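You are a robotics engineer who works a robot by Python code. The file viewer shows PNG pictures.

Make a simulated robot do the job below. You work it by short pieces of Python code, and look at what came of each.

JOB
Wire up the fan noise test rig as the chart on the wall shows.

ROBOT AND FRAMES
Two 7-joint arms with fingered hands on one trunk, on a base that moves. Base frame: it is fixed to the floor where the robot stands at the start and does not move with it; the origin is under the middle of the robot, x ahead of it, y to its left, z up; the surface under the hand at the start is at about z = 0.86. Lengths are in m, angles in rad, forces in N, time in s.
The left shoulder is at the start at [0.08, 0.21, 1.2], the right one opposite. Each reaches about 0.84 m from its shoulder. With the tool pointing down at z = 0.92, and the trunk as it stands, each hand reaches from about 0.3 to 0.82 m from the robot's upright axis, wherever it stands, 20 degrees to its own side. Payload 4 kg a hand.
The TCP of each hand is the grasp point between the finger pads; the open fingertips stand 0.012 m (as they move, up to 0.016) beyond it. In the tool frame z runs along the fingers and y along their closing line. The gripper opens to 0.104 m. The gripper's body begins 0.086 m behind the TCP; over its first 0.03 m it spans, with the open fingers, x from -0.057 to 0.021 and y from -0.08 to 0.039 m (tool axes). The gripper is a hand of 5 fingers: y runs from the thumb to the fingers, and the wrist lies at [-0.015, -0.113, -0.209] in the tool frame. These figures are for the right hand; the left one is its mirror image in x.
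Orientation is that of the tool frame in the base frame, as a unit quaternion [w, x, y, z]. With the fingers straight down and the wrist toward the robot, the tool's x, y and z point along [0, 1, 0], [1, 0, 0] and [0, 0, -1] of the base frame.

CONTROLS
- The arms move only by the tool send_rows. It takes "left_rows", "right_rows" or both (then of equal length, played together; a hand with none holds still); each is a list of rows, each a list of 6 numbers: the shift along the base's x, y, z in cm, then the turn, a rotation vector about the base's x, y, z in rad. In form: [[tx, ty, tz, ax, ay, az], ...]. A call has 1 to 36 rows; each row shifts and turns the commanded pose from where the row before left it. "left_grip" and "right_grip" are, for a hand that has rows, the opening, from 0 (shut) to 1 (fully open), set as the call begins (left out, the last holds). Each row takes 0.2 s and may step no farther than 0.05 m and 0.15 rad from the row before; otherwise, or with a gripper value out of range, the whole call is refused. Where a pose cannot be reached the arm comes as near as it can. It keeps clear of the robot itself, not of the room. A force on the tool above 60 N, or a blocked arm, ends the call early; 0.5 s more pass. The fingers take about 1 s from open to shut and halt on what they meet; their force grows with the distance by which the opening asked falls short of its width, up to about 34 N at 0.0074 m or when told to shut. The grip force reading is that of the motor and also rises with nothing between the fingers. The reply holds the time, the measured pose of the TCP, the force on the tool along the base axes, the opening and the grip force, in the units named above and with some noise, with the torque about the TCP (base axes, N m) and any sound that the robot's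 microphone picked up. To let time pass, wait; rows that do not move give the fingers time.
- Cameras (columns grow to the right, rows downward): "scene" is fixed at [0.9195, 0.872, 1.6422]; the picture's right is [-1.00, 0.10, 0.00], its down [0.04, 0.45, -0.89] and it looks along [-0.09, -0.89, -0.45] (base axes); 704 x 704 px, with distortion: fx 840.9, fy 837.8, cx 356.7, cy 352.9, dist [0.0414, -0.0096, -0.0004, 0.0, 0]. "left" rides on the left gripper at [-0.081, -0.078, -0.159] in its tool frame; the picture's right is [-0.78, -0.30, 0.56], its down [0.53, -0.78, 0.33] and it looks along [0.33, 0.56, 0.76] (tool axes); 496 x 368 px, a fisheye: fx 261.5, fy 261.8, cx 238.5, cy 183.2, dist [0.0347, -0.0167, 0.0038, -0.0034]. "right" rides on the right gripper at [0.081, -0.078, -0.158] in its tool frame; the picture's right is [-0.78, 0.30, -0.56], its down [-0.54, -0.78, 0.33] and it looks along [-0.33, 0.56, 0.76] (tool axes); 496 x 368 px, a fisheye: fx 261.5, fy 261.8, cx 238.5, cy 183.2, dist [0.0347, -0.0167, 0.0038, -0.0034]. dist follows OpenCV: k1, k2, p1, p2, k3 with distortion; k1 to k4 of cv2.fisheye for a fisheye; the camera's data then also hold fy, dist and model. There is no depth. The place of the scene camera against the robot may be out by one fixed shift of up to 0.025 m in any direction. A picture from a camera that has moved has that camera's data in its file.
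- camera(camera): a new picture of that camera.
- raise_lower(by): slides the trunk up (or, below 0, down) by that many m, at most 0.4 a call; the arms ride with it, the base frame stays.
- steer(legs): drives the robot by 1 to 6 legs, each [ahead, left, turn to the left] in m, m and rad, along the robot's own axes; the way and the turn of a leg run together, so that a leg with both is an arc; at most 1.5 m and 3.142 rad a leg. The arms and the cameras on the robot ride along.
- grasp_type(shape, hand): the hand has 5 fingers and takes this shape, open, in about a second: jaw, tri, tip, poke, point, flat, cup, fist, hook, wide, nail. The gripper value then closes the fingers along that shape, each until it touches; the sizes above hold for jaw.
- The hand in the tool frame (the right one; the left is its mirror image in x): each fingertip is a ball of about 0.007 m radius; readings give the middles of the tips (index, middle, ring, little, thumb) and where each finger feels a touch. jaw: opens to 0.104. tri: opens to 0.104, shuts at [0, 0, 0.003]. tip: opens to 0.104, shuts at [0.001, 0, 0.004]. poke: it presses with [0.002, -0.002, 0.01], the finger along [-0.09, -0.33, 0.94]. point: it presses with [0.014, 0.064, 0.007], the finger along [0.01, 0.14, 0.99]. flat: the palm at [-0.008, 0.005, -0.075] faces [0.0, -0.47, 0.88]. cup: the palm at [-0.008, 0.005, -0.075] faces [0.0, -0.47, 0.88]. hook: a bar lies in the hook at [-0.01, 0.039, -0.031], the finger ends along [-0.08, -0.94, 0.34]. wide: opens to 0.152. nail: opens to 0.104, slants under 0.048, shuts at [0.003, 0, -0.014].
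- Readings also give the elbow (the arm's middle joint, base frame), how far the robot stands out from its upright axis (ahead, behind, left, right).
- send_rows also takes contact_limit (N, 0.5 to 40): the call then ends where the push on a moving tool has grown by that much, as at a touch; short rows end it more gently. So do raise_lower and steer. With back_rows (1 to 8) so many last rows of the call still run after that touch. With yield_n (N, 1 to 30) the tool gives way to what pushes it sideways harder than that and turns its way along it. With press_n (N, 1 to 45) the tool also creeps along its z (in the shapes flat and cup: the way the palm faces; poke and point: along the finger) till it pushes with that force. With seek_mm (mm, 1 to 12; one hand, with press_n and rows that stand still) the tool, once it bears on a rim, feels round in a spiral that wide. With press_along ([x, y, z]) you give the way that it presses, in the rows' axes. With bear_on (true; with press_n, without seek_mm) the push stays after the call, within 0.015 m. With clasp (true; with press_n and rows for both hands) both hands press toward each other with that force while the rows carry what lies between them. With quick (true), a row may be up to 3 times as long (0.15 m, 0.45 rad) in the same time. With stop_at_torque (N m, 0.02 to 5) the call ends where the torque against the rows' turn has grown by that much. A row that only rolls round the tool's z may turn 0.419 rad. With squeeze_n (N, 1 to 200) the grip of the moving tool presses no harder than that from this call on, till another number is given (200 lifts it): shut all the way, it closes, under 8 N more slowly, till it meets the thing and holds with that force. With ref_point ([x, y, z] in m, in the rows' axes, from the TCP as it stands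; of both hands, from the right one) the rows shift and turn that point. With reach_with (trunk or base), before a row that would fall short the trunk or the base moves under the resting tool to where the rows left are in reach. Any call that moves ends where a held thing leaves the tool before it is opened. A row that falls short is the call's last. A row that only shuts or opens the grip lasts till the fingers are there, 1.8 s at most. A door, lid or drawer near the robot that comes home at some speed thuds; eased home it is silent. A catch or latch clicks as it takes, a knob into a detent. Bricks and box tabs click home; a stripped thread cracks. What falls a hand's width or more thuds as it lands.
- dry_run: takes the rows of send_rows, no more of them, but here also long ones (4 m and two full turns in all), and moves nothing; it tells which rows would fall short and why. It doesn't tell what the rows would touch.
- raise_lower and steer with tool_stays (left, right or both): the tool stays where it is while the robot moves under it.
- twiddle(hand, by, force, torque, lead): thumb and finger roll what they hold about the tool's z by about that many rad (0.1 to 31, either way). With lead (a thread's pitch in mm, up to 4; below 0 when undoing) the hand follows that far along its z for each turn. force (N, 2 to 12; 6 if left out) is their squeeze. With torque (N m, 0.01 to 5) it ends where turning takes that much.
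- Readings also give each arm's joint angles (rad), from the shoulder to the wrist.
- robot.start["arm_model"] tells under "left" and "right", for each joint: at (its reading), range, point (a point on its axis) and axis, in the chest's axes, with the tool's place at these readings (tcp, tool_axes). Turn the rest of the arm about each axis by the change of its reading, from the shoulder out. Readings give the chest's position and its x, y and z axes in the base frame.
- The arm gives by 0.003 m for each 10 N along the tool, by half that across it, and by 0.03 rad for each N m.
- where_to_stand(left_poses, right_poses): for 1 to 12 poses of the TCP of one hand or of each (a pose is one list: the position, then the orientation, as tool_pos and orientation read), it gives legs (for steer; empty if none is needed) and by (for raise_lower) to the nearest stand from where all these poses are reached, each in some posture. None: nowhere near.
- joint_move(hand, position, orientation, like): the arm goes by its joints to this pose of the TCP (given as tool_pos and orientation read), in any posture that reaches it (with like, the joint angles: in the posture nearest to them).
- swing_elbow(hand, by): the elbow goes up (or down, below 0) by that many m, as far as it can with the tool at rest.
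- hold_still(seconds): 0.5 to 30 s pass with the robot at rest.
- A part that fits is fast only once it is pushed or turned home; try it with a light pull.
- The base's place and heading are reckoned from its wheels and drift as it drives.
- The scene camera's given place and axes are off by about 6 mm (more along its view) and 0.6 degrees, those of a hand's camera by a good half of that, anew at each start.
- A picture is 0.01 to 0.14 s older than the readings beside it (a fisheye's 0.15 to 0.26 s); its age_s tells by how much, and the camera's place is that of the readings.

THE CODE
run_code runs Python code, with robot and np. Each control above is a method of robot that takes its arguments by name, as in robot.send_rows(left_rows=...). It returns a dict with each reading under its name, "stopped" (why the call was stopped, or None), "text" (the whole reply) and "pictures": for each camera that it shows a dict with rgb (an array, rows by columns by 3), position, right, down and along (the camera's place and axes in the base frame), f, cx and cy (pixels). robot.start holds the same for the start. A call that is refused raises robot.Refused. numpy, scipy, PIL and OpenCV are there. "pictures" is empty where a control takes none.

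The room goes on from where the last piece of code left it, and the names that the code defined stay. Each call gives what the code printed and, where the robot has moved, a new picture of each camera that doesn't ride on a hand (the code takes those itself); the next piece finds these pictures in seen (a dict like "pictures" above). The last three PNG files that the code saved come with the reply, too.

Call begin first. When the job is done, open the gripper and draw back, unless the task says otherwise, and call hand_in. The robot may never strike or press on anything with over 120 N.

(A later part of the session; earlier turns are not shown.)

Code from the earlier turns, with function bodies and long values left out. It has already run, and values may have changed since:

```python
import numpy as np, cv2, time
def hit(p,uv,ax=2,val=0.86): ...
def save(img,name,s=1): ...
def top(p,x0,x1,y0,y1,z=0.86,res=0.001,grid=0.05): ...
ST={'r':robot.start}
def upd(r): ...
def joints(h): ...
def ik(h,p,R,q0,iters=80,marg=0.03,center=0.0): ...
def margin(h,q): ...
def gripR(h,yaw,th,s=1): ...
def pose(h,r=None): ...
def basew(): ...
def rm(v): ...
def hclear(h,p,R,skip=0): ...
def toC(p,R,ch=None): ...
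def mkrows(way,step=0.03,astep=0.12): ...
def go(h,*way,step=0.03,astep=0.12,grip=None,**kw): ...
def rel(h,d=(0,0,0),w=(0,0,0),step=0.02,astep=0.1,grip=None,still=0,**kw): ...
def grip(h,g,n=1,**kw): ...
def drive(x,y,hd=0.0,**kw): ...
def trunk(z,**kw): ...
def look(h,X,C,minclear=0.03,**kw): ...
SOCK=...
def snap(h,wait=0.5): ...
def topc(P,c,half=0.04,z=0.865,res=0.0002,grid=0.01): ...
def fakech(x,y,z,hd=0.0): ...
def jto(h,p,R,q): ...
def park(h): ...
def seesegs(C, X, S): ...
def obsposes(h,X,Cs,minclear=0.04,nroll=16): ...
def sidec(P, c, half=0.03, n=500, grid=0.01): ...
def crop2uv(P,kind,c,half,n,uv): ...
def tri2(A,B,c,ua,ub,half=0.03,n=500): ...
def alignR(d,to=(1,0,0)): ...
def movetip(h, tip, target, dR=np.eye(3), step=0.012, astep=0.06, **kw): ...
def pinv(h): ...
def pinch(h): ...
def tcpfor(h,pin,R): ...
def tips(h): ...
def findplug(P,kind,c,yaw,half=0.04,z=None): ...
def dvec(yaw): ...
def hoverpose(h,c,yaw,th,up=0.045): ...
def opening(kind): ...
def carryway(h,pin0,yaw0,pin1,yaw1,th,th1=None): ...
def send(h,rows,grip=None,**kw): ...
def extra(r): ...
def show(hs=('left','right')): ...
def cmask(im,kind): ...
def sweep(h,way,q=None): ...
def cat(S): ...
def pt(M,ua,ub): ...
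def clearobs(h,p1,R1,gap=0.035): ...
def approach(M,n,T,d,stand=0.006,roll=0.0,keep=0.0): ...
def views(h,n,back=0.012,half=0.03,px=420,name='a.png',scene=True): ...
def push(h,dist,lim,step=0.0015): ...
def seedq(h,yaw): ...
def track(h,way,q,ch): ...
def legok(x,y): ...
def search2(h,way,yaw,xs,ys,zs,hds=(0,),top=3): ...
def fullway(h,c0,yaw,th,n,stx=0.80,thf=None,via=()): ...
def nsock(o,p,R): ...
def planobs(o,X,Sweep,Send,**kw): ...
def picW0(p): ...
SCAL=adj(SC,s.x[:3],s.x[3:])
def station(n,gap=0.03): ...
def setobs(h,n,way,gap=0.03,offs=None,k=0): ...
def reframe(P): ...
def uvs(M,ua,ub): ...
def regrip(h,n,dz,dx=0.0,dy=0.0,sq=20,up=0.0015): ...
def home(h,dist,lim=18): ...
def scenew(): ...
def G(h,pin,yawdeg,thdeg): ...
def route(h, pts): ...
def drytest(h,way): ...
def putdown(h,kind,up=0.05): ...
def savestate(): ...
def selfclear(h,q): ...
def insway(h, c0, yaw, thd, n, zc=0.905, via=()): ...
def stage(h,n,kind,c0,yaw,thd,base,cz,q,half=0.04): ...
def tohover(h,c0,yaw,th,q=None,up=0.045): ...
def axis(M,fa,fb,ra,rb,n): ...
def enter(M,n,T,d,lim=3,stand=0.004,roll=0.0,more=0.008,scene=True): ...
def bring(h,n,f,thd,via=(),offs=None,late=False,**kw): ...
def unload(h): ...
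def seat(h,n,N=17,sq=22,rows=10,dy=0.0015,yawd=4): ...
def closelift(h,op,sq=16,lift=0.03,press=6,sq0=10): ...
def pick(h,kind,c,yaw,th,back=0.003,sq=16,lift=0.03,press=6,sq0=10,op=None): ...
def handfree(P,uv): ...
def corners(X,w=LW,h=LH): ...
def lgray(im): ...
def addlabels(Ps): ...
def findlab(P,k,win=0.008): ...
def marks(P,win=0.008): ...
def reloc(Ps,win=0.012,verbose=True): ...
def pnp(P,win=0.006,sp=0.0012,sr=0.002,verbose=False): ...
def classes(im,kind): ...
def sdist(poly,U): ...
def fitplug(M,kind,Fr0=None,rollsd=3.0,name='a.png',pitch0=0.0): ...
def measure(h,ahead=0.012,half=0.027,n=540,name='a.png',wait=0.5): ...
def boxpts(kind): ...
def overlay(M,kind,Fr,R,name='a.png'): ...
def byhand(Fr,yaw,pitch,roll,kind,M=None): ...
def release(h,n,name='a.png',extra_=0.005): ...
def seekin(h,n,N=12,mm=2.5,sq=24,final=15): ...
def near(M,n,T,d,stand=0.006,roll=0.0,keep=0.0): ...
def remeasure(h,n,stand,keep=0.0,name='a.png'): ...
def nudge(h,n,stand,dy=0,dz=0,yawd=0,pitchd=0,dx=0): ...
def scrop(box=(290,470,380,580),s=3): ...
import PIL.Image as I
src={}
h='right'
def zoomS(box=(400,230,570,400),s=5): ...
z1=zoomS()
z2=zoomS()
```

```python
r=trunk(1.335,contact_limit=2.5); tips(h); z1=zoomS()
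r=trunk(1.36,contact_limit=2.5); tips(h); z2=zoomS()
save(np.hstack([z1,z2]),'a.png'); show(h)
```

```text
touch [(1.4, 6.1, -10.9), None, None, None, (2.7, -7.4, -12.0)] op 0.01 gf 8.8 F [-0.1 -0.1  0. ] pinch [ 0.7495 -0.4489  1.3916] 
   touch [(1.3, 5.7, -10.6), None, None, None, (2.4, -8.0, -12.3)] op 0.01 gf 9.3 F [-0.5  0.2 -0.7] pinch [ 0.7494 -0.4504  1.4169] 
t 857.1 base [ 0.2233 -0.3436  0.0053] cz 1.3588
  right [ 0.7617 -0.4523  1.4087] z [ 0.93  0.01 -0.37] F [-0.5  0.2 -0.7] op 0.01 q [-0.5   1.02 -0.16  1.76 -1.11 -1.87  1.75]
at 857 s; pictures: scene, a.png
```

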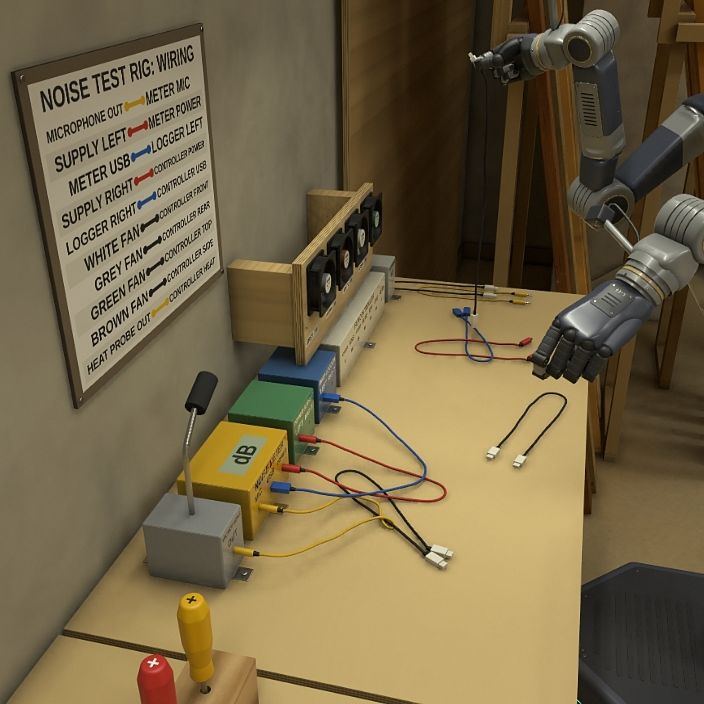

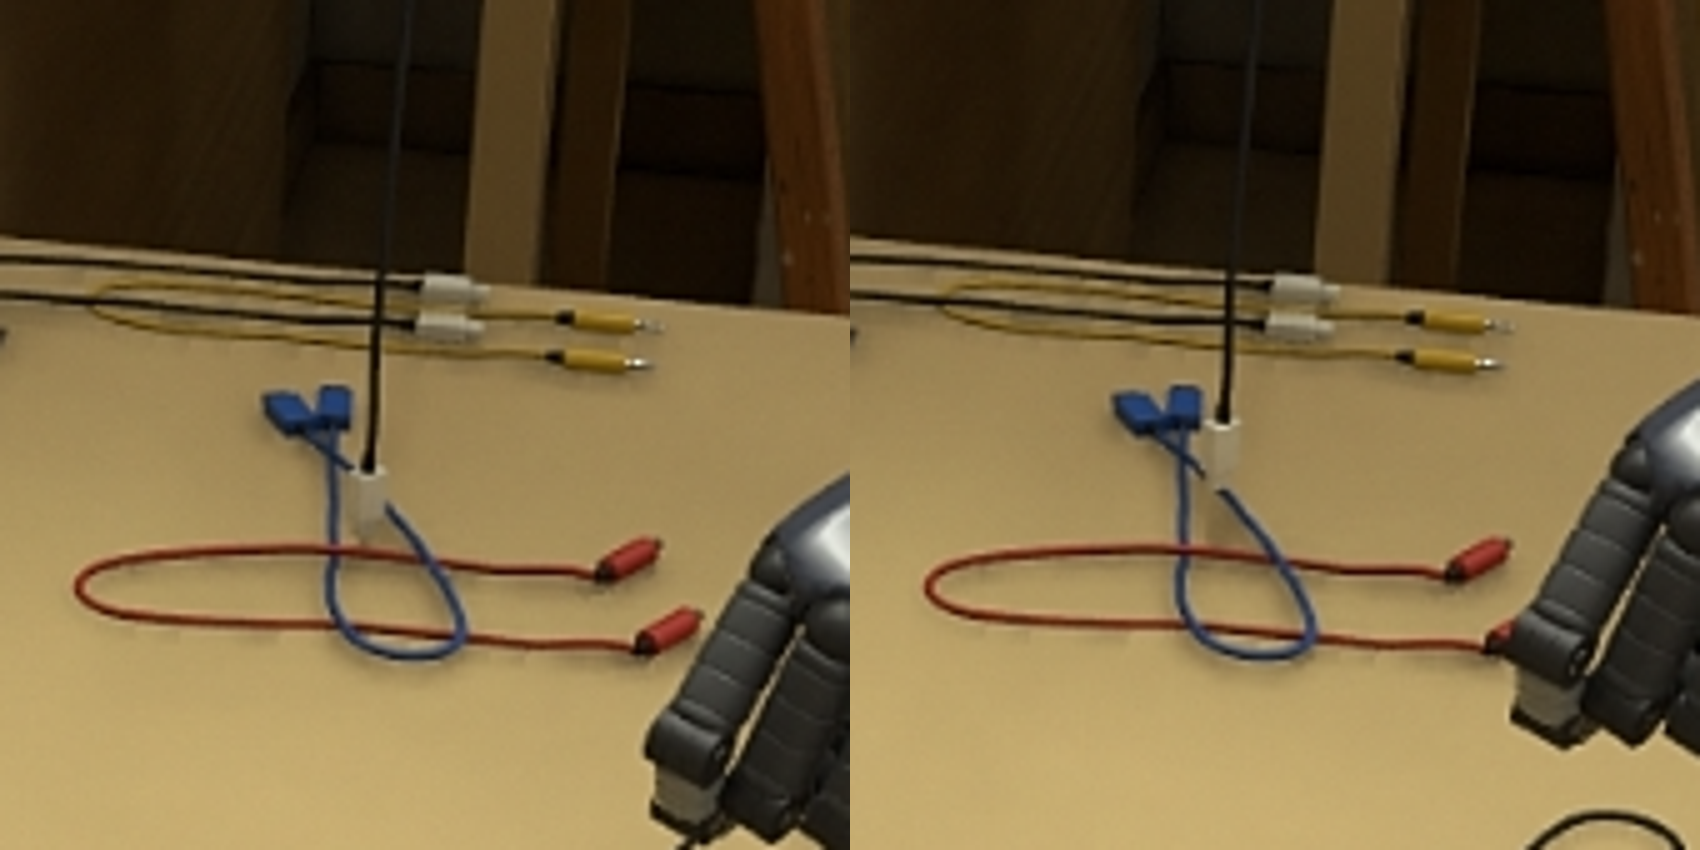

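```python
S=scenew()
print(hit(SCAL,[[446,492],[492,453],[519,462],[441,553],[436,562],[560,395],[583,480],[580,690],[65,634],[400,695]],2,0.865).round(3))
pts=[([0.585,0.06,1.40],0,68),([0.585,0.11,1.36],10,65),([0.59,0.22,1.22],35,50),([0.60,0.33,1.05],60,35),([0.62,0.41,0.91],75,30),([0.62,0.41,0.868],75,30)]
wL=route(h,pts)
def searchq(h,way,q0,xs,ys,zs,hds=(0,),top=4):
    out=[]
    for x in xs:
      for y in ys:
        if not legok(x,y): continue
        for z in zs:
          for hd in hds:
            ch=fakech(x,y,z,hd); q,e=ik(h,*toC(*way[0],ch),q0,iters=60,center=0.05)
            if e>1e-3: continue
            m,c,q1,q2=track(h,way,q,ch); m=min(m,margin(h,q))
            if m>0 and c>0.04: out.append((min(m,0.45,q2*0.6),(x,y,z,hd),q,q1,m,q2,c))
    out.sort(key=lambda t:-t[0])
    for o in out[:top]: print('  plan',h,'%.2f'%o[0],tuple(round(float(v),3) for v in o[1]),o[2].round(2),o[3].round(2),'m %.2f q2 %.2f c %.3f'%o[4:])
    if not out: print('  no plan')
    return out
o=searchq(h,wL,joints(h),[0.0,0.06,0.12],[0.2,0.3,0.4,0.5],[1.24,1.30,1.36])
print([j['range'] for j in robot.start['arm_model']['right']['joints']] if 'joints' in robot.start['arm_model']['right'] else robot.start['arm_model']['right'].keys())
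```

```text
[[ 0.694  0.072  0.865]
 [ 0.638 -0.052  0.865]
 [ 0.593 -0.038  0.865]
 [ 0.679  0.212  0.865]
 [ 0.682  0.231  0.865]
 [ 0.539 -0.275  0.865]
 [ 0.493 -0.015  0.865]
 [ 0.488  0.399  0.865]
 [ 1.098  0.474  0.865]
 [ 0.684  0.459  0.865]]
  plan right 0.37 (0.0, 0.3, 1.3, 0.0) [-0.37  1.17  0.15  1.71 -0.98 -1.61  1.49] [-0.7   0.69  0.42  0.75 -0.38 -0.6   0.93] m 0.40 q2 0.62 c 0.109
  plan right 0.37 (0.0, 0.3, 1.24, 0.0) [-0.38  1.37  0.17  1.58 -1.03 -1.64  1.42] [-0.83  0.74  0.64  0.95 -0.42 -0.77  0.77] m 0.37 q2 0.74 c 0.086
  plan right 0.36 (0.0, 0.4, 1.24, 0.0) [-0.16  1.38  0.26  1.61 -0.83 -1.59  1.26] [-0.75  0.61  0.72  1.17 -0.17 -0.87  0.46] m 0.42 q2 0.61 c 0.108
  plan right 0.32 (0.0, 0.2, 1.24, 0.0) [-0.57  1.39  0.08  1.44 -1.19 -1.69  1.61] [-0.83  0.95  0.51  0.53 -0.72 -0.66  1.19] m 0.32 q2 0.91 c 0.066
dict_keys(['at', 'range', 'point', 'axis', 'slides', 'tcp', 'tool_axes'])
at 857 s; pictures: none, as the robot has not moved
```

```python
b=basew()
r=go(h,G(h,[0.76,-0.46,1.445],0,70),step=0.02); r=go(h,G(h,[b[0]+0.585,b[1]-0.14,1.45],0,70),step=0.02); show(h)
print(pose('left')[0])
drive(0.0,0.20); show(h); tips(h)
z1=zoomS((400,330,620,600),4); save(z1,'a.png')
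```

```text
t 859.7 base [ 0.2233 -0.3436  0.0053] cz 1.3609
  right [ 0.8202 -0.4855  1.4428] z [ 0.94 -0.01 -0.34] F [ 0.5  0.1 -0.1] op 0.01 q [-0.49  1.13  0.02  1.59 -1.1  -1.66  1.74]
[0.5602 0.1964 1.1477]
t 864.2 base [ 0.0091  0.1914 -0.0017] cz 1.3596
  right [0.6057 0.0471 1.4408] z [ 0.94 -0.01 -0.35] F [-0.5 -0.1 -1.4] op 0.01 q [-0.52  1.14 -0.    1.59 -1.13 -1.69  1.74]
   touch [(0.6, 6.2, -10.7), None, None, None, (1.9, -7.7, -12.0)] op 0.01 gf 9.1 F [-0.5 -0.1 -1.4] pinch [0.5931 0.0493 1.4486]
at 865 s; pictures: scene, a.png
```

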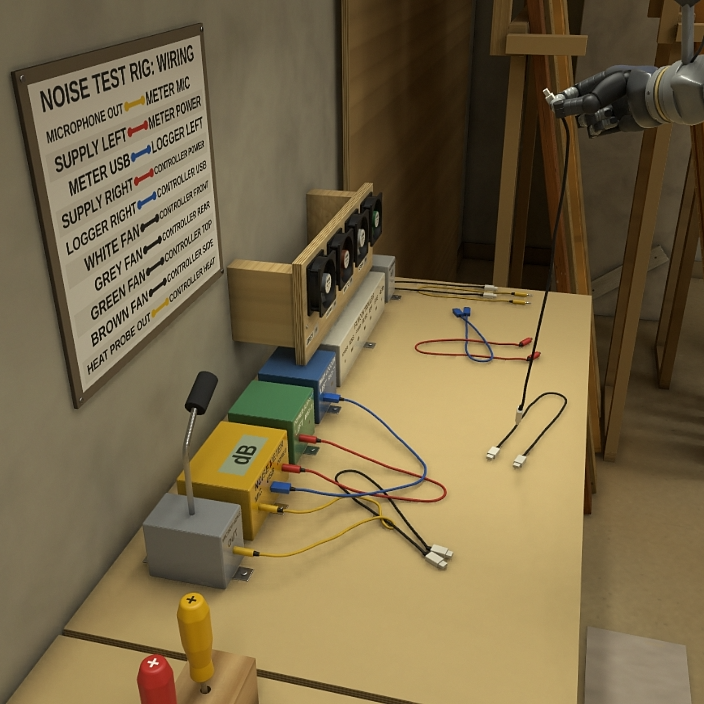

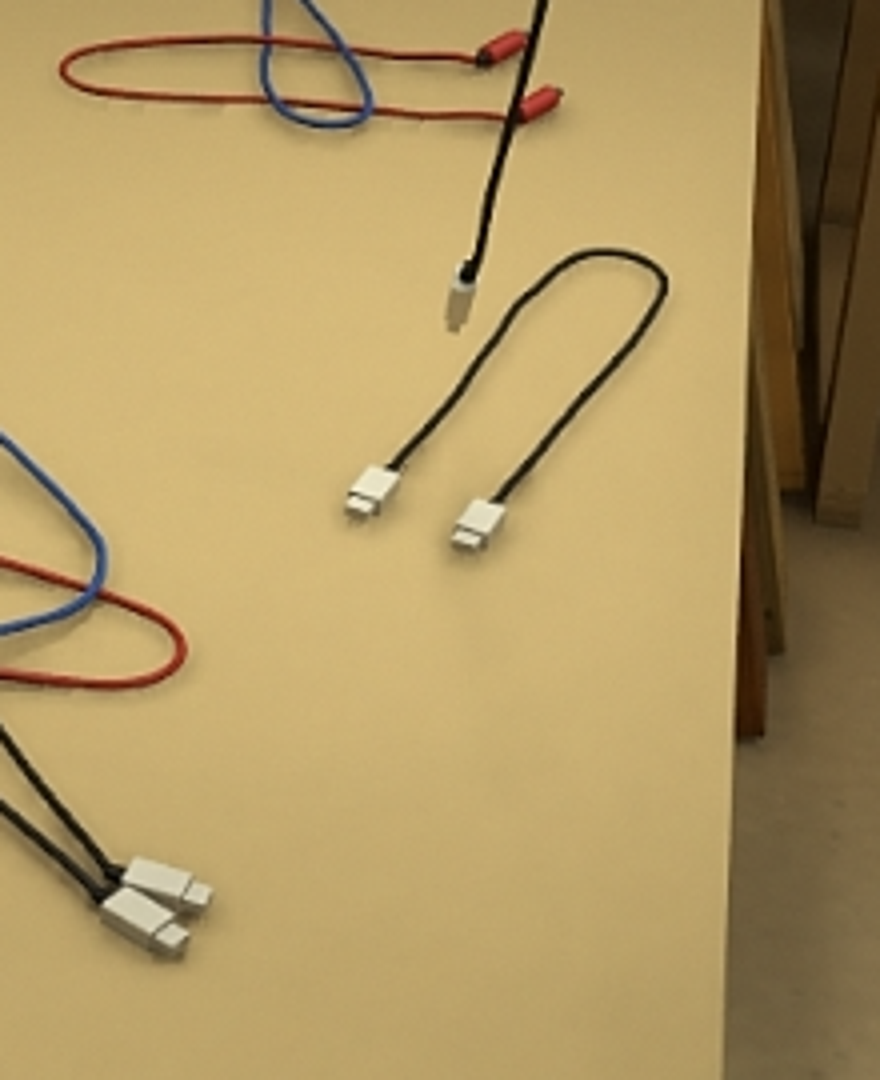

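```python
pts=[([0.585,0.075,1.42],0,68),([0.585,0.13,1.36],5,64),([0.58,0.24,1.25],20,55),([0.585,0.35,1.14],30,45),([0.63,0.42,1.03],25,35),([0.71,0.425,0.94],15,30),([0.745,0.42,0.895],10,30),([0.745,0.42,0.868],10,30)]
wL=route(h,pts)
o=searchq(h,wL,joints(h),[0.0,0.06,0.12,0.15],[0.3,0.4,0.5,0.6],[1.24,1.30,1.36])
print(robot.start['arm_model']['right']['range'])
```

```text
plan right 0.40 (0.06, 0.5, 1.24, 0.0) [-0.08  1.53  0.48  1.7  -0.79 -1.6   0.93] [-0.65  0.99  0.85  0.56 -1.48 -1.08  2.09] m 0.40 q2 0.82 c 0.061
  plan right 0.33 (0.06, 0.6, 1.24, 0.0) [ 0.2   1.57  0.57  1.52 -0.56 -1.54  0.86] [-0.6   0.89  0.95  0.81 -1.36 -0.95  1.8 ] m 0.33 q2 0.76 c 0.083
  plan right 0.28 (0.06, 0.6, 1.3, 0.0) [ 0.2   1.36  0.58  1.66 -0.46 -1.51  0.87] [-0.47  0.83  0.74  0.59 -1.32 -0.9   2.02] m 0.40 q2 0.47 c 0.102
  plan right 0.24 (0.12, 0.6, 1.3, 0.0) [ 0.2   1.41  0.66  1.82 -0.47 -1.65  0.71] [-0.8   0.72  1.13  0.97 -1.36 -0.86  1.84] m 0.24 q2 0.53 c 0.063
[[-1.8675, 1.8675], [-1.15192, 2.16421], [-2.56563, 2.56563], [0.03491, 2.56563], [-2.86234, 2.86234], [-2.00713, 2.00713], [-3.00197, 3.00197]]
at 865 s; pictures: none, as the robot has not moved
```

```python
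b=basew()
go(h,G(h,[b[0]+0.56,b[1]-0.40,1.48],0,72),step=0.025); show(h)
drive(0.06,0.49); go(h,G(h,[0.585,0.075,1.46],0,70),step=0.02)
r=upd(robot.raise_lower(by=float(1.26-ST['r']['chest position'][2]),tool_stays='right')); show(h); print(r['stopped'], pose('left')[0])
if drytest(h,wL):
    go(h,wL[0],step=0.012); go(h,wL[1],step=0.012); z1=zoomS((400,380,620,700),3)
    go(h,*wL[2:4],step=0.02); z2=zoomS((400,380,620,700),3); save(np.hstack([z1,z2]),'a.png'); tips(h); show(h)
```

```text
t 872.0 base [ 0.0091  0.1914 -0.0017] cz 1.359
  right [ 0.5788 -0.21    1.4753] z [ 0.95 -0.   -0.3 ] F [-0.2  0.6 -0.3] op 0.01 q [-0.05  1.23  0.35  1.8  -0.64 -1.52  1.19]
t 878.7 base [ 0.0585  0.4898 -0.0057] cz 1.2611
  right [0.5954 0.0711 1.4524] z [ 0.94  0.   -0.34] F [-0.3  0.4 -0.5] op 0.01 q [ 0.03  1.52  0.31  1.69 -0.67 -1.71  1.07]
None [0.3999 1.024  1.0489]
   touch [(2.2, 5.6, -11.0), None, None, None, (2.1, -7.4, -12.1)] op 0.0092 gf 8.6 F [-0.9  0.   0.2] pinch [0.5845 0.3498 1.1388] 
t 886.7 base [ 0.0585  0.4898 -0.0057] cz 1.2612
  right [0.5926 0.3522 1.1265] z [ 0.61  0.36 -0.71] F [-0.9  0.   0.2] op 0.0092 q [-0.53  0.56  0.21  2.06 -0.58 -1.67  1.25]
at 887 s; pictures: scene, a.png
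```

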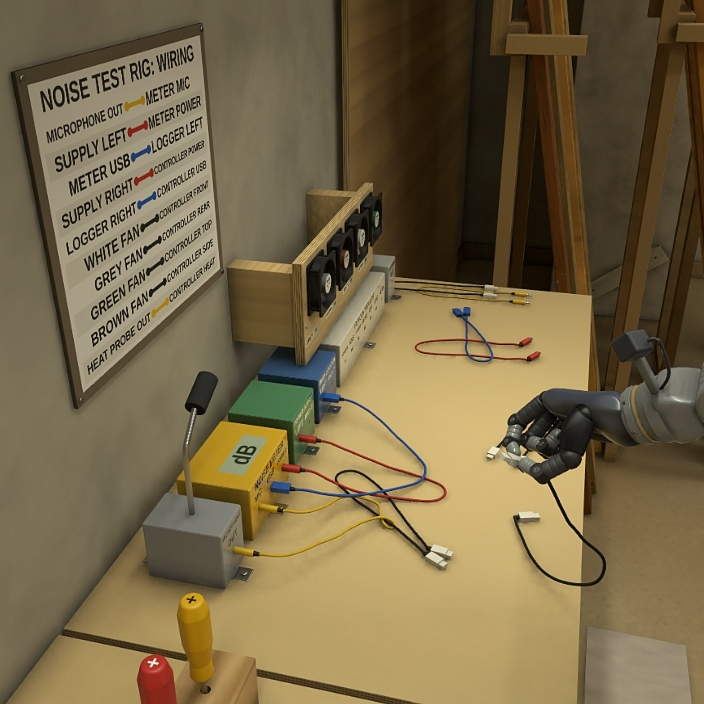

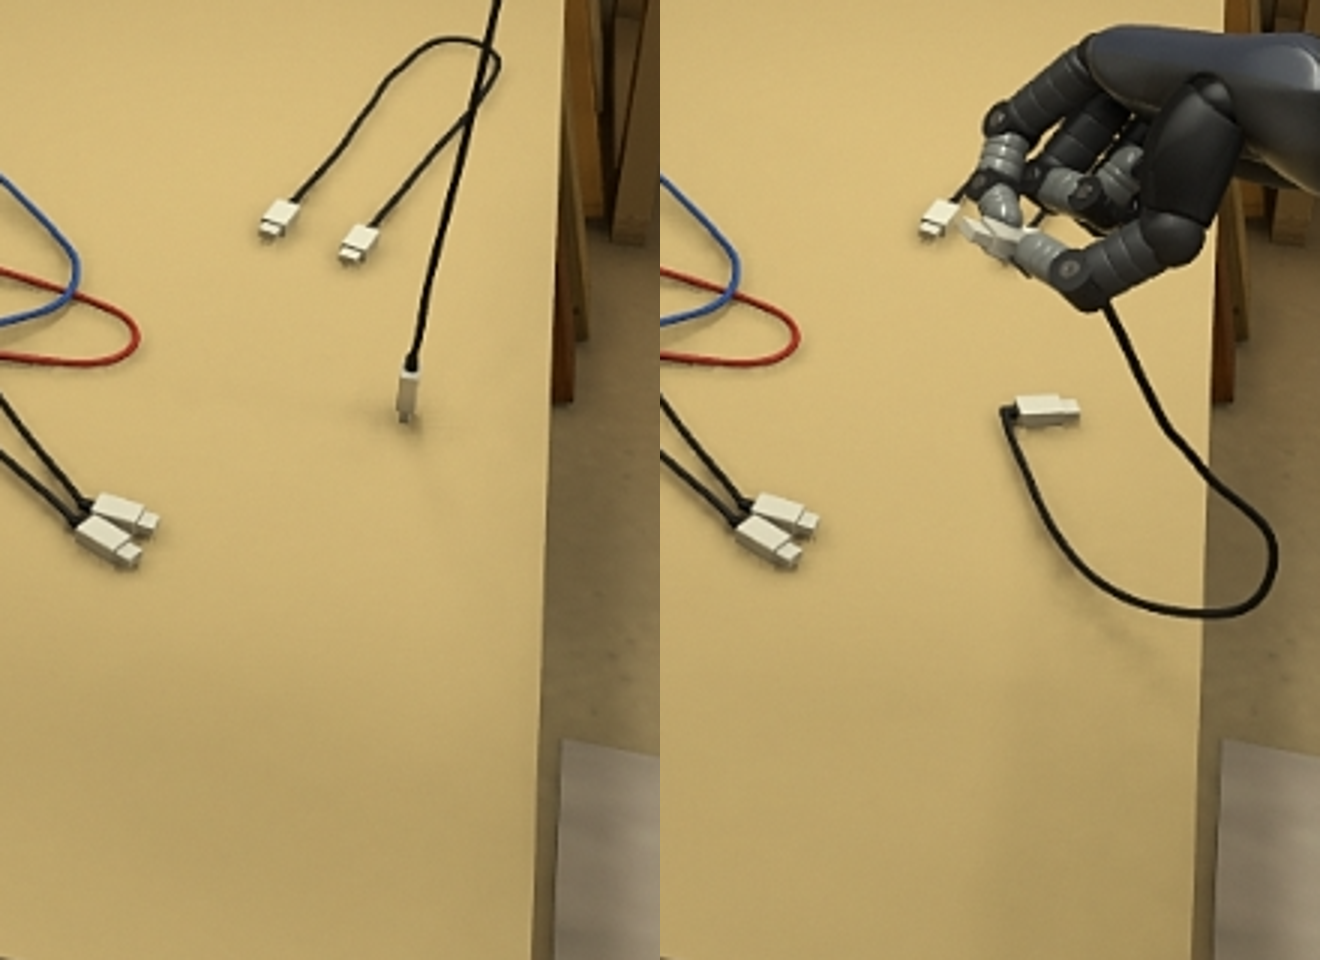

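```python
w2=route(h,[([0.66,0.42,1.07],25,38),([0.73,0.43,0.96],20,30),([0.75,0.425,0.895],15,30)])
if drytest(h,w2):
    go(h,*w2,step=0.02); tips(h); show(h); save(zoomS((350,380,620,704),3),'a.png')
    A=snap(h); save(np.array(I.fromarray(A['rgb']).resize((992,736),I.LANCZOS)),'b.png')
```

```text
touch [(1.3, 5.9, -10.4), None, None, None, (1.5, -8.4, -12.1)] op 0.0092 gf 8.7 F [-0.8 -0.1  0.8] pinch [0.7504 0.4241 0.8956] 
t 890.8 base [ 0.0585  0.4898 -0.0057] cz 1.2608
  right [0.7555 0.4234 0.8816] z [ 0.48  0.13 -0.87] F [-0.8 -0.1  0.8] op 0.0092 q [-0.49  0.91  0.14  0.59 -0.89 -1.2   2.09]
at 891 s; pictures: scene, a.png, b.png
```

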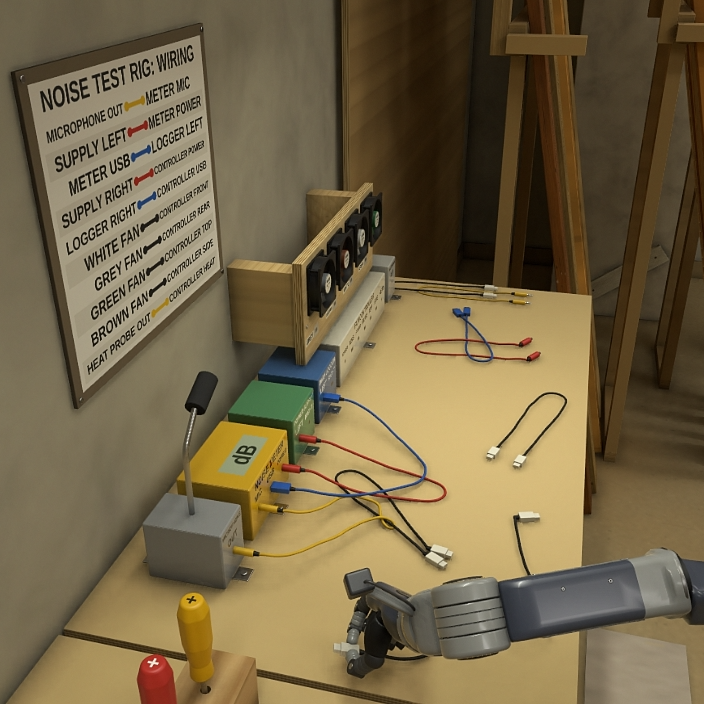

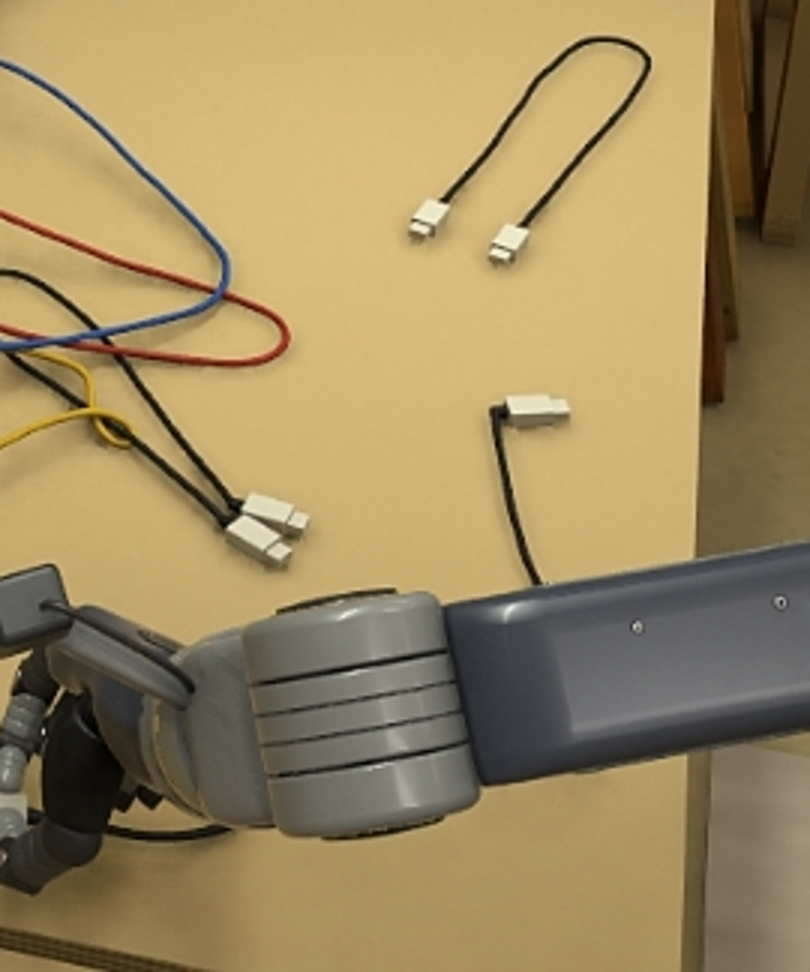

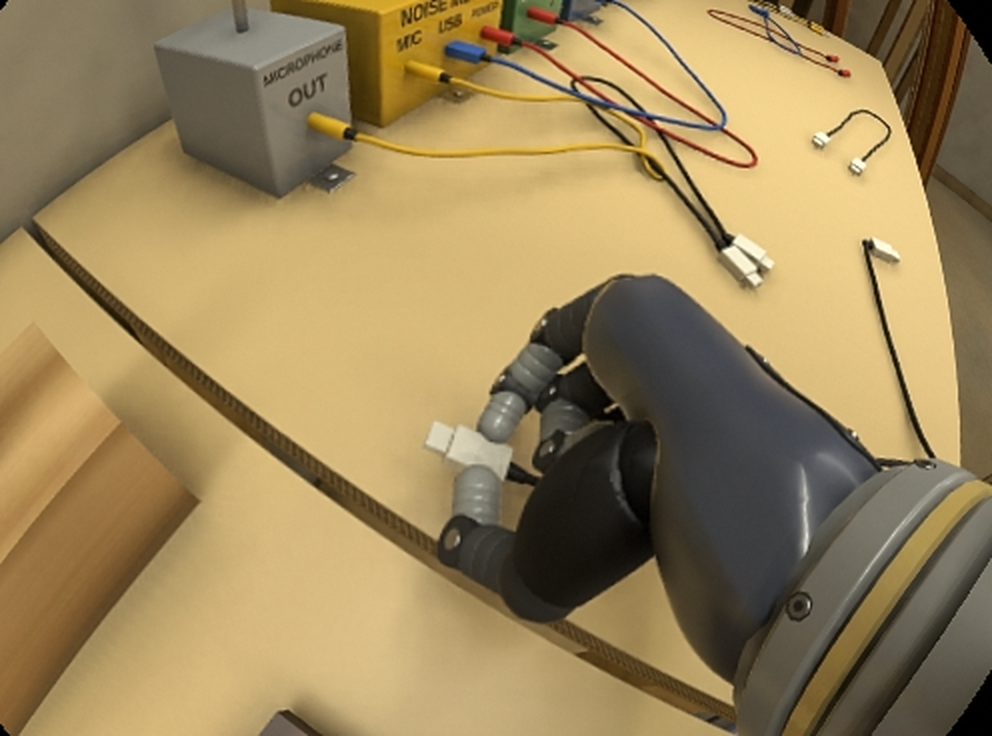

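```python
go(h,G(h,[0.755,0.40,0.89],10,30),step=0.012); putdown(h,'fan'); BLK2=(pinch(h)[:2].copy(),np.radians(10))
A=snap(h); f,im=findplug(A,'fan',BLK2[0],BLK2[1]); print(f); save(im,'a.png')
go(h,G(h,[0.66,0.30,1.06],0,40),step=0.03); show(h)
```

```text
[stopped in row 4 (right hand): contact]
   plug fan [0.7755 0.4104] yaw 22.5 len 12.8 wid 12.0
(array([0.7755, 0.4104]), np.float64(0.39269908169872414))
t 899.4 base [ 0.0585  0.4898 -0.0057] cz 1.2608
  right [0.6669 0.2989 1.0467] z [ 0.64  0.   -0.77] F [-1.2 -0.6 -0.2] op 0.0254 q [-0.46  0.67  0.18  1.52 -0.92 -1.63  1.78]
at 899 s; pictures: scene, a.png
```

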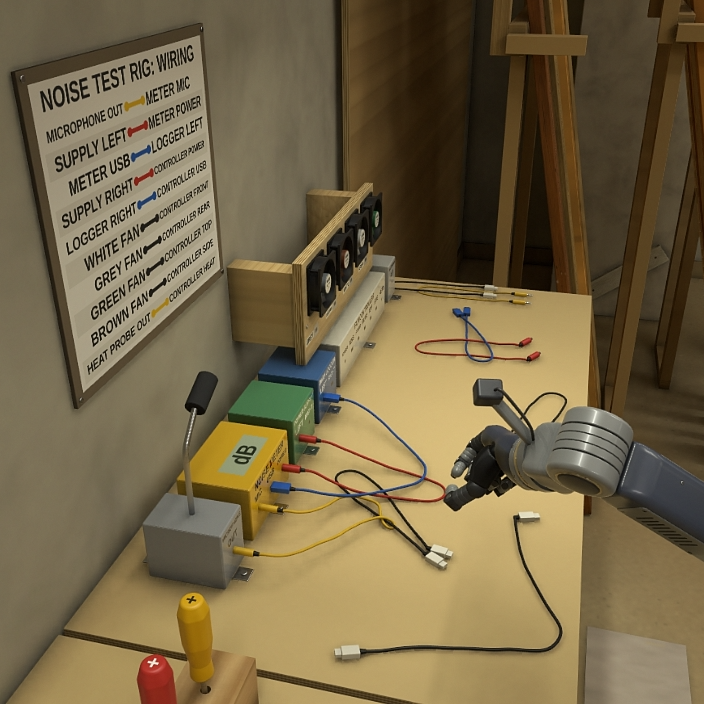

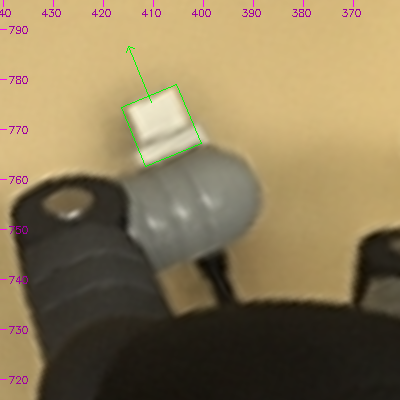

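```python
trunk(1.30); drive(0.15,-0.15)
A=look('right',[0.72,-0.45,0.86],[0.70,-0.40,1.20]); show('right')
A=snap('right'); reloc([A])
im=top(A,0.52,0.96,-0.70,-0.26,z=0.863,res=0.0004); save(im,'a.png')
```

```text
t 907.2 base [ 0.153  -0.1366  0.0043] cz 1.3008
  right [ 0.7475 -0.3187  1.0331] z [ 0.77  0.24 -0.59] F [-0.3 -0.1  0.1] op 0.0254 q [-0.66  0.93  1.    1.48 -0.7  -1.66  2.26]
reloc n=21 [-7.7 -1.  -0.5 -9.3] med px 0.09
at 908 s; pictures: scene, a.png
```

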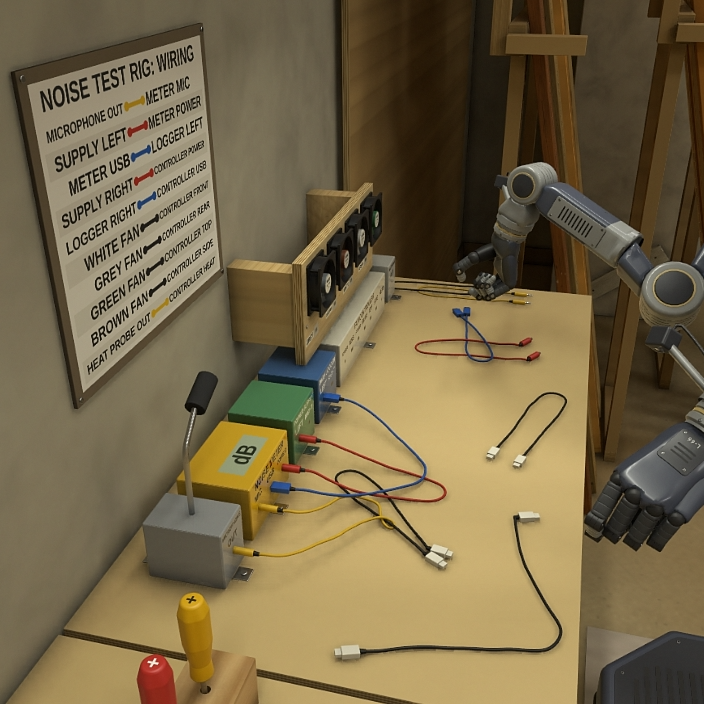

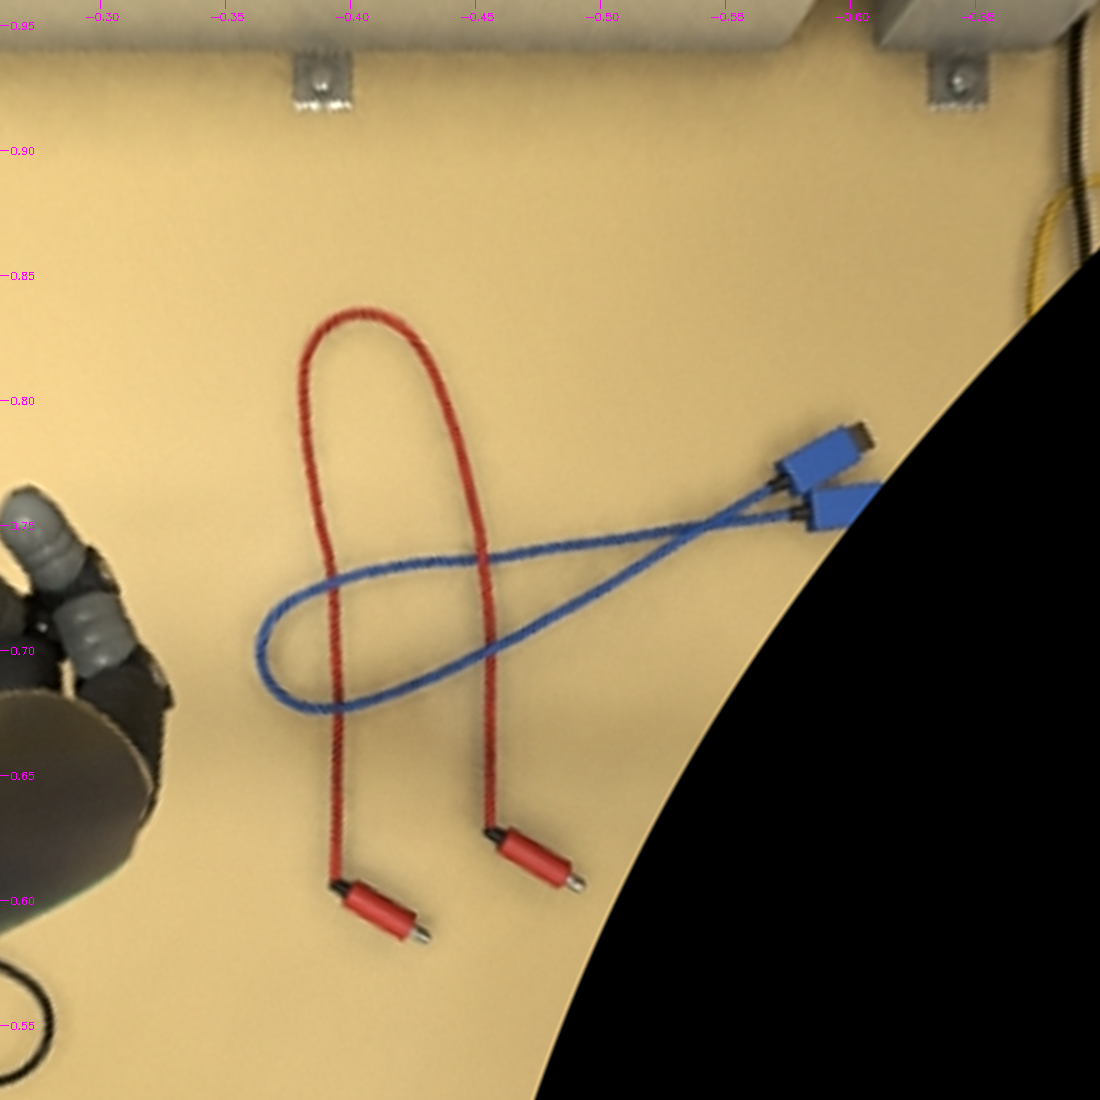

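```python
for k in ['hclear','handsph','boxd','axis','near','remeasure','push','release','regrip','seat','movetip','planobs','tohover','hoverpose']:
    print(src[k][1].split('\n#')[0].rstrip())
def GR(h,pin,yawdeg,thdeg,rolldeg):
    R=rm(dvec(np.radians(yawdeg))*np.radians(rolldeg))@gripR(h,np.radians(yawdeg),np.radians(thdeg)); return tcpfor(h,pin,R),R
for n in ('s_right','c_pow','c_heat','p_out'):
    for hh in ('left','right'):
        print(n,hh)
        for th in (8,14,20,26):
            print('  ',th,[ (ro,int(1000*hclear(hh,*GR(hh,SOCK[n]-[0.016,0,-0.003],0,th,ro),skip=2))) for ro in (-45,-30,-15,0,15,30,45)])
```

```text
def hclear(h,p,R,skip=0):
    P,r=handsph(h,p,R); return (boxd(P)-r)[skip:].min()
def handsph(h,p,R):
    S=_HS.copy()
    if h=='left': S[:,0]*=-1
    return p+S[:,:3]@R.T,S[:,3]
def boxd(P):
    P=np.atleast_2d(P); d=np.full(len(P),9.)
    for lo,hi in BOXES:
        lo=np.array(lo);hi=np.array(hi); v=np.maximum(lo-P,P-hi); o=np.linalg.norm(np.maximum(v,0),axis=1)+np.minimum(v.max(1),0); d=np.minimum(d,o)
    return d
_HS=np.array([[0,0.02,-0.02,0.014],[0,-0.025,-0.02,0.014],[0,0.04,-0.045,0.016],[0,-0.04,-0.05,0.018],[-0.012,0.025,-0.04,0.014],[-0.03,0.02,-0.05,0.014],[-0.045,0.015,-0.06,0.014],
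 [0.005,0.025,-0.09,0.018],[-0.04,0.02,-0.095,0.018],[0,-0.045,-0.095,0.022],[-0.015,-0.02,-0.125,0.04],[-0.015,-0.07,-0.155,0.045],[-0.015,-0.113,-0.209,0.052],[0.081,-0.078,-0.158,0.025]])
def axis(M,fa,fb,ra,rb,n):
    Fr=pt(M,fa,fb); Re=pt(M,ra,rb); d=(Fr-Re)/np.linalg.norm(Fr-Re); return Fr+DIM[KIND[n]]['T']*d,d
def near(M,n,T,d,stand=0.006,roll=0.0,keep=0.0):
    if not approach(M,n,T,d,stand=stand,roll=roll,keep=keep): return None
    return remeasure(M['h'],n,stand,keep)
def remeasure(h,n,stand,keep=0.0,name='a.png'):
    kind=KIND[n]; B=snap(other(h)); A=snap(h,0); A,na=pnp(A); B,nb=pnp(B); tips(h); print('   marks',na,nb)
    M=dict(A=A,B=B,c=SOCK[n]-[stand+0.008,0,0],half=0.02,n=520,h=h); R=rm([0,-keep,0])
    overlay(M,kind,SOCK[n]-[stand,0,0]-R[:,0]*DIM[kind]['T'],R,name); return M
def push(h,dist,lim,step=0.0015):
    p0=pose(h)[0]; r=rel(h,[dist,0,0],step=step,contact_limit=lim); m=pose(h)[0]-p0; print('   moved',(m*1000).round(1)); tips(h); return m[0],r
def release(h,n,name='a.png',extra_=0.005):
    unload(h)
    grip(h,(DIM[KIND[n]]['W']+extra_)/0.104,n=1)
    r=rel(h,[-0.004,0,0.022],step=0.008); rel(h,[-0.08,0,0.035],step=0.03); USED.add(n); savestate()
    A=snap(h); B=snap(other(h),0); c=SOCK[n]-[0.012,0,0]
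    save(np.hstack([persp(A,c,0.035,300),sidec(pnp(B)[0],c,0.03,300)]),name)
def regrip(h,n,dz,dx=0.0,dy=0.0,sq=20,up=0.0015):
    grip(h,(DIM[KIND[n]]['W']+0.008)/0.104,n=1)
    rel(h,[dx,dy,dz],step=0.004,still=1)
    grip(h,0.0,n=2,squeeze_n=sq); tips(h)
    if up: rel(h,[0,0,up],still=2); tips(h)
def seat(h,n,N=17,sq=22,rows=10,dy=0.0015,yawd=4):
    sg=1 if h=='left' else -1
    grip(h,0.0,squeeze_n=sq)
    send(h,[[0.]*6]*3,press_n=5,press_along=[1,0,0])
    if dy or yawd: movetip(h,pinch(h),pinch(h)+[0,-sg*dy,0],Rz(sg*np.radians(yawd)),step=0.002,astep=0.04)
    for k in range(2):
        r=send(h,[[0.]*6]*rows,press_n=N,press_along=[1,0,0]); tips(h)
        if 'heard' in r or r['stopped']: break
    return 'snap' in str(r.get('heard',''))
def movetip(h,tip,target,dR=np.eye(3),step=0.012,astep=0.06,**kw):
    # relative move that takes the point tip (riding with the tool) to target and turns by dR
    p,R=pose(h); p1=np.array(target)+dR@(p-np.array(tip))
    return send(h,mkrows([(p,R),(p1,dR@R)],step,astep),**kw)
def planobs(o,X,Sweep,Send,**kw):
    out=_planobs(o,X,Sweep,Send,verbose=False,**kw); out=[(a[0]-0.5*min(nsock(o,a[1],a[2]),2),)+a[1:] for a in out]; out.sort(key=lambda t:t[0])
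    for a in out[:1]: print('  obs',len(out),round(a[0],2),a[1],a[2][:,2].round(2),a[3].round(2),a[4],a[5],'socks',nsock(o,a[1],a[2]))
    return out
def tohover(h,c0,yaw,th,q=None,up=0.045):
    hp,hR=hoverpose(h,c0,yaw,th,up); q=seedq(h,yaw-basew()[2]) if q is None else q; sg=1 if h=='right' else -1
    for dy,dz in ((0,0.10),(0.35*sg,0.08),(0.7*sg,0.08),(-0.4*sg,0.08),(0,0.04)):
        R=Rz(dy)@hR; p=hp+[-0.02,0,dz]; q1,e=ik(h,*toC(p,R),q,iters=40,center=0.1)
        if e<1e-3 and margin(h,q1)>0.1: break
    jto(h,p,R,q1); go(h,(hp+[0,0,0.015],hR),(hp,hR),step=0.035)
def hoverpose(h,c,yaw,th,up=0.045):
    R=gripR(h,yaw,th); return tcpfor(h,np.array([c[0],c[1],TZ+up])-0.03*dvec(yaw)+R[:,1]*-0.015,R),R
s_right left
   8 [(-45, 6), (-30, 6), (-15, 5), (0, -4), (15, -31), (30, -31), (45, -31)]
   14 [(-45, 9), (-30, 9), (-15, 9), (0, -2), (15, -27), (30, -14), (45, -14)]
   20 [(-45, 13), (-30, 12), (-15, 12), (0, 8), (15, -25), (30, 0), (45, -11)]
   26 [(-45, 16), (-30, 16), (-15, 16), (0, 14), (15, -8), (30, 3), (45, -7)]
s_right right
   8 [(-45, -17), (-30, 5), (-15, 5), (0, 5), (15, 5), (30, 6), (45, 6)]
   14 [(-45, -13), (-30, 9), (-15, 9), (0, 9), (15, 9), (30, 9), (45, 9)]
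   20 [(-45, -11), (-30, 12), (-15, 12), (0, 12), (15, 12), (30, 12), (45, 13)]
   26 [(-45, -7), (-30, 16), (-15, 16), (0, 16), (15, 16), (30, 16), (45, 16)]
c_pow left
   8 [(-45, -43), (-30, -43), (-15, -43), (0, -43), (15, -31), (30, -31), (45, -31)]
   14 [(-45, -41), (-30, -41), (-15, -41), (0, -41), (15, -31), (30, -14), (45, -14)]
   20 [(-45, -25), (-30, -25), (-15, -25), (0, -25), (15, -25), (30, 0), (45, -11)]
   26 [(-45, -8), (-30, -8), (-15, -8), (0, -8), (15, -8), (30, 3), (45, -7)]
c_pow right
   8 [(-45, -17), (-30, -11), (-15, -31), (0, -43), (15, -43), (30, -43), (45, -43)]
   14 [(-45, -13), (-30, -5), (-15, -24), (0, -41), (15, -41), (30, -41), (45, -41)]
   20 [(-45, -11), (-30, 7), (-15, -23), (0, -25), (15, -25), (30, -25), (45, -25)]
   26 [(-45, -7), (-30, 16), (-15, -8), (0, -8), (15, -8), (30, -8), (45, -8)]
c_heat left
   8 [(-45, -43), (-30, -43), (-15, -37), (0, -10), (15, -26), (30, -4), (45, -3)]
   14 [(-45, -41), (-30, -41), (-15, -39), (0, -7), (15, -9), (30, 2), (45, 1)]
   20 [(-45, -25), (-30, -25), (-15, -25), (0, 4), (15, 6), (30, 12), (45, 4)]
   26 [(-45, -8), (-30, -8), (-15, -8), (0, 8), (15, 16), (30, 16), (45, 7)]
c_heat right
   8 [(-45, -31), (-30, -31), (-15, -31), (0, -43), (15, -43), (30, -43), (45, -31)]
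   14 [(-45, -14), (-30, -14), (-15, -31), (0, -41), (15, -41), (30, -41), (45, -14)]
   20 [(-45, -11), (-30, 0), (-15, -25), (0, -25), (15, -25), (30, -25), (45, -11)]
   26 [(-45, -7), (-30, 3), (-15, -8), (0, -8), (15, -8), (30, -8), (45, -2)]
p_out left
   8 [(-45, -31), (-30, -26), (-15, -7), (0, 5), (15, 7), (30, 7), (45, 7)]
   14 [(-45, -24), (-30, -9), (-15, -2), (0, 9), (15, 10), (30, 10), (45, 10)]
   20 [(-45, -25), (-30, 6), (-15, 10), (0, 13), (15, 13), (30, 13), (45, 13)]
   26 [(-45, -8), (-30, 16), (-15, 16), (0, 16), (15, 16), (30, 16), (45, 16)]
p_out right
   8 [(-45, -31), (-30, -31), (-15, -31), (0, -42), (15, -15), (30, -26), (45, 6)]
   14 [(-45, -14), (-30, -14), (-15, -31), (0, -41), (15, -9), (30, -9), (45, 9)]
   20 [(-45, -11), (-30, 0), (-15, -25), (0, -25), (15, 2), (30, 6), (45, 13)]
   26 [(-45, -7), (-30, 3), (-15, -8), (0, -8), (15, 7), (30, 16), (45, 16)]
at 908 s; pictures: none, as the robot has not moved
```

```python
h='right'
def slide(h,c,c1,hy,dyaw,zt,th=12,N=2.5,q=None,up=0.05):
    # shut fingertips rest on a thing (top at zt) and drag it from c to c1, turning it by dyaw degrees
    grip(h,0.0,n=1,squeeze_n=5)
    go(h,G(h,[c[0],c[1],zt+0.03],hy,th),step=0.03); go(h,G(h,[c[0],c[1],zt+0.014],hy,th),step=0.01)
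    r=rel(h,[0,0,-0.014],step=0.002,contact_limit=1.5); tips(h)
    p=pinch(h); rows=mkrows([pose(h),G(h,[c1[0],c1[1],p[2]],hy+dyaw,th)],0.005,0.08)
    send(h,[[0.]*6]*2+rows,press_n=N,press_along=[0,0,-1]); tips(h)
    rel(h,[0,0,up],step=0.015)
way=route(h,[([0.777,-0.588,0.90],27,12),([0.777,-0.588,0.875],27,12),([0.805,-0.565,0.875],82,12)])
o=search2(h,way,np.radians(27),[0.15,0.2],[-0.35,-0.25,-0.15],[1.26,1.30])
```

```text
plan right 0.45 (0.15, -0.35, 1.26, 0.0) [ 0.41  0.81 -0.98  1.15  0.   -1.46  1.63] [ 0.6   0.85 -1.08  1.03  0.62 -0.87  0.51] m 0.55 q2 0.76 c 0.124
  plan right 0.45 (0.15, -0.25, 1.26, 0.0) [ 0.63  0.81 -0.99  1.14  0.06 -1.33  1.45] [ 0.74  0.91 -1.06  0.91  0.86 -0.83  0.19] m 0.68 q2 0.78 c 0.129
  plan right 0.45 (0.15, -0.15, 1.26, 0.0) [ 0.78  0.87 -0.96  1.02  0.16 -1.16  1.26] [ 0.77  1.   -0.94  0.62  1.1  -0.82 -0.21] m 0.59 q2 0.85 c 0.140
at 908 s; pictures: none, as the robot has not moved
```

```python
drive(0.20,-0.25); trunk(1.28)
tohover(h,np.array([0.777,-0.588]),np.radians(27),np.radians(15),o[1][2],up=0.07); show(h)
A=snap(h); reloc([A]); save(topc(A,[0.77,-0.58],0.06,z=0.868,res=0.00015),'a.png')
```

```text
t 917.3 base [ 0.1978 -0.2477 -0.008 ] cz 1.2796
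  right [ 0.7446 -0.5897  0.9156] z [ 0.23  0.12 -0.97] F [ 0.6  0.1 -0.2] op 0.0254 q [ 0.89  0.57 -1.03  1.51 -0.04 -1.4   1.35]
reloc n=3 [ 3.5 -0.1  0.1  0.8] med px 0.07
at 918 s; pictures: scene, a.png
```

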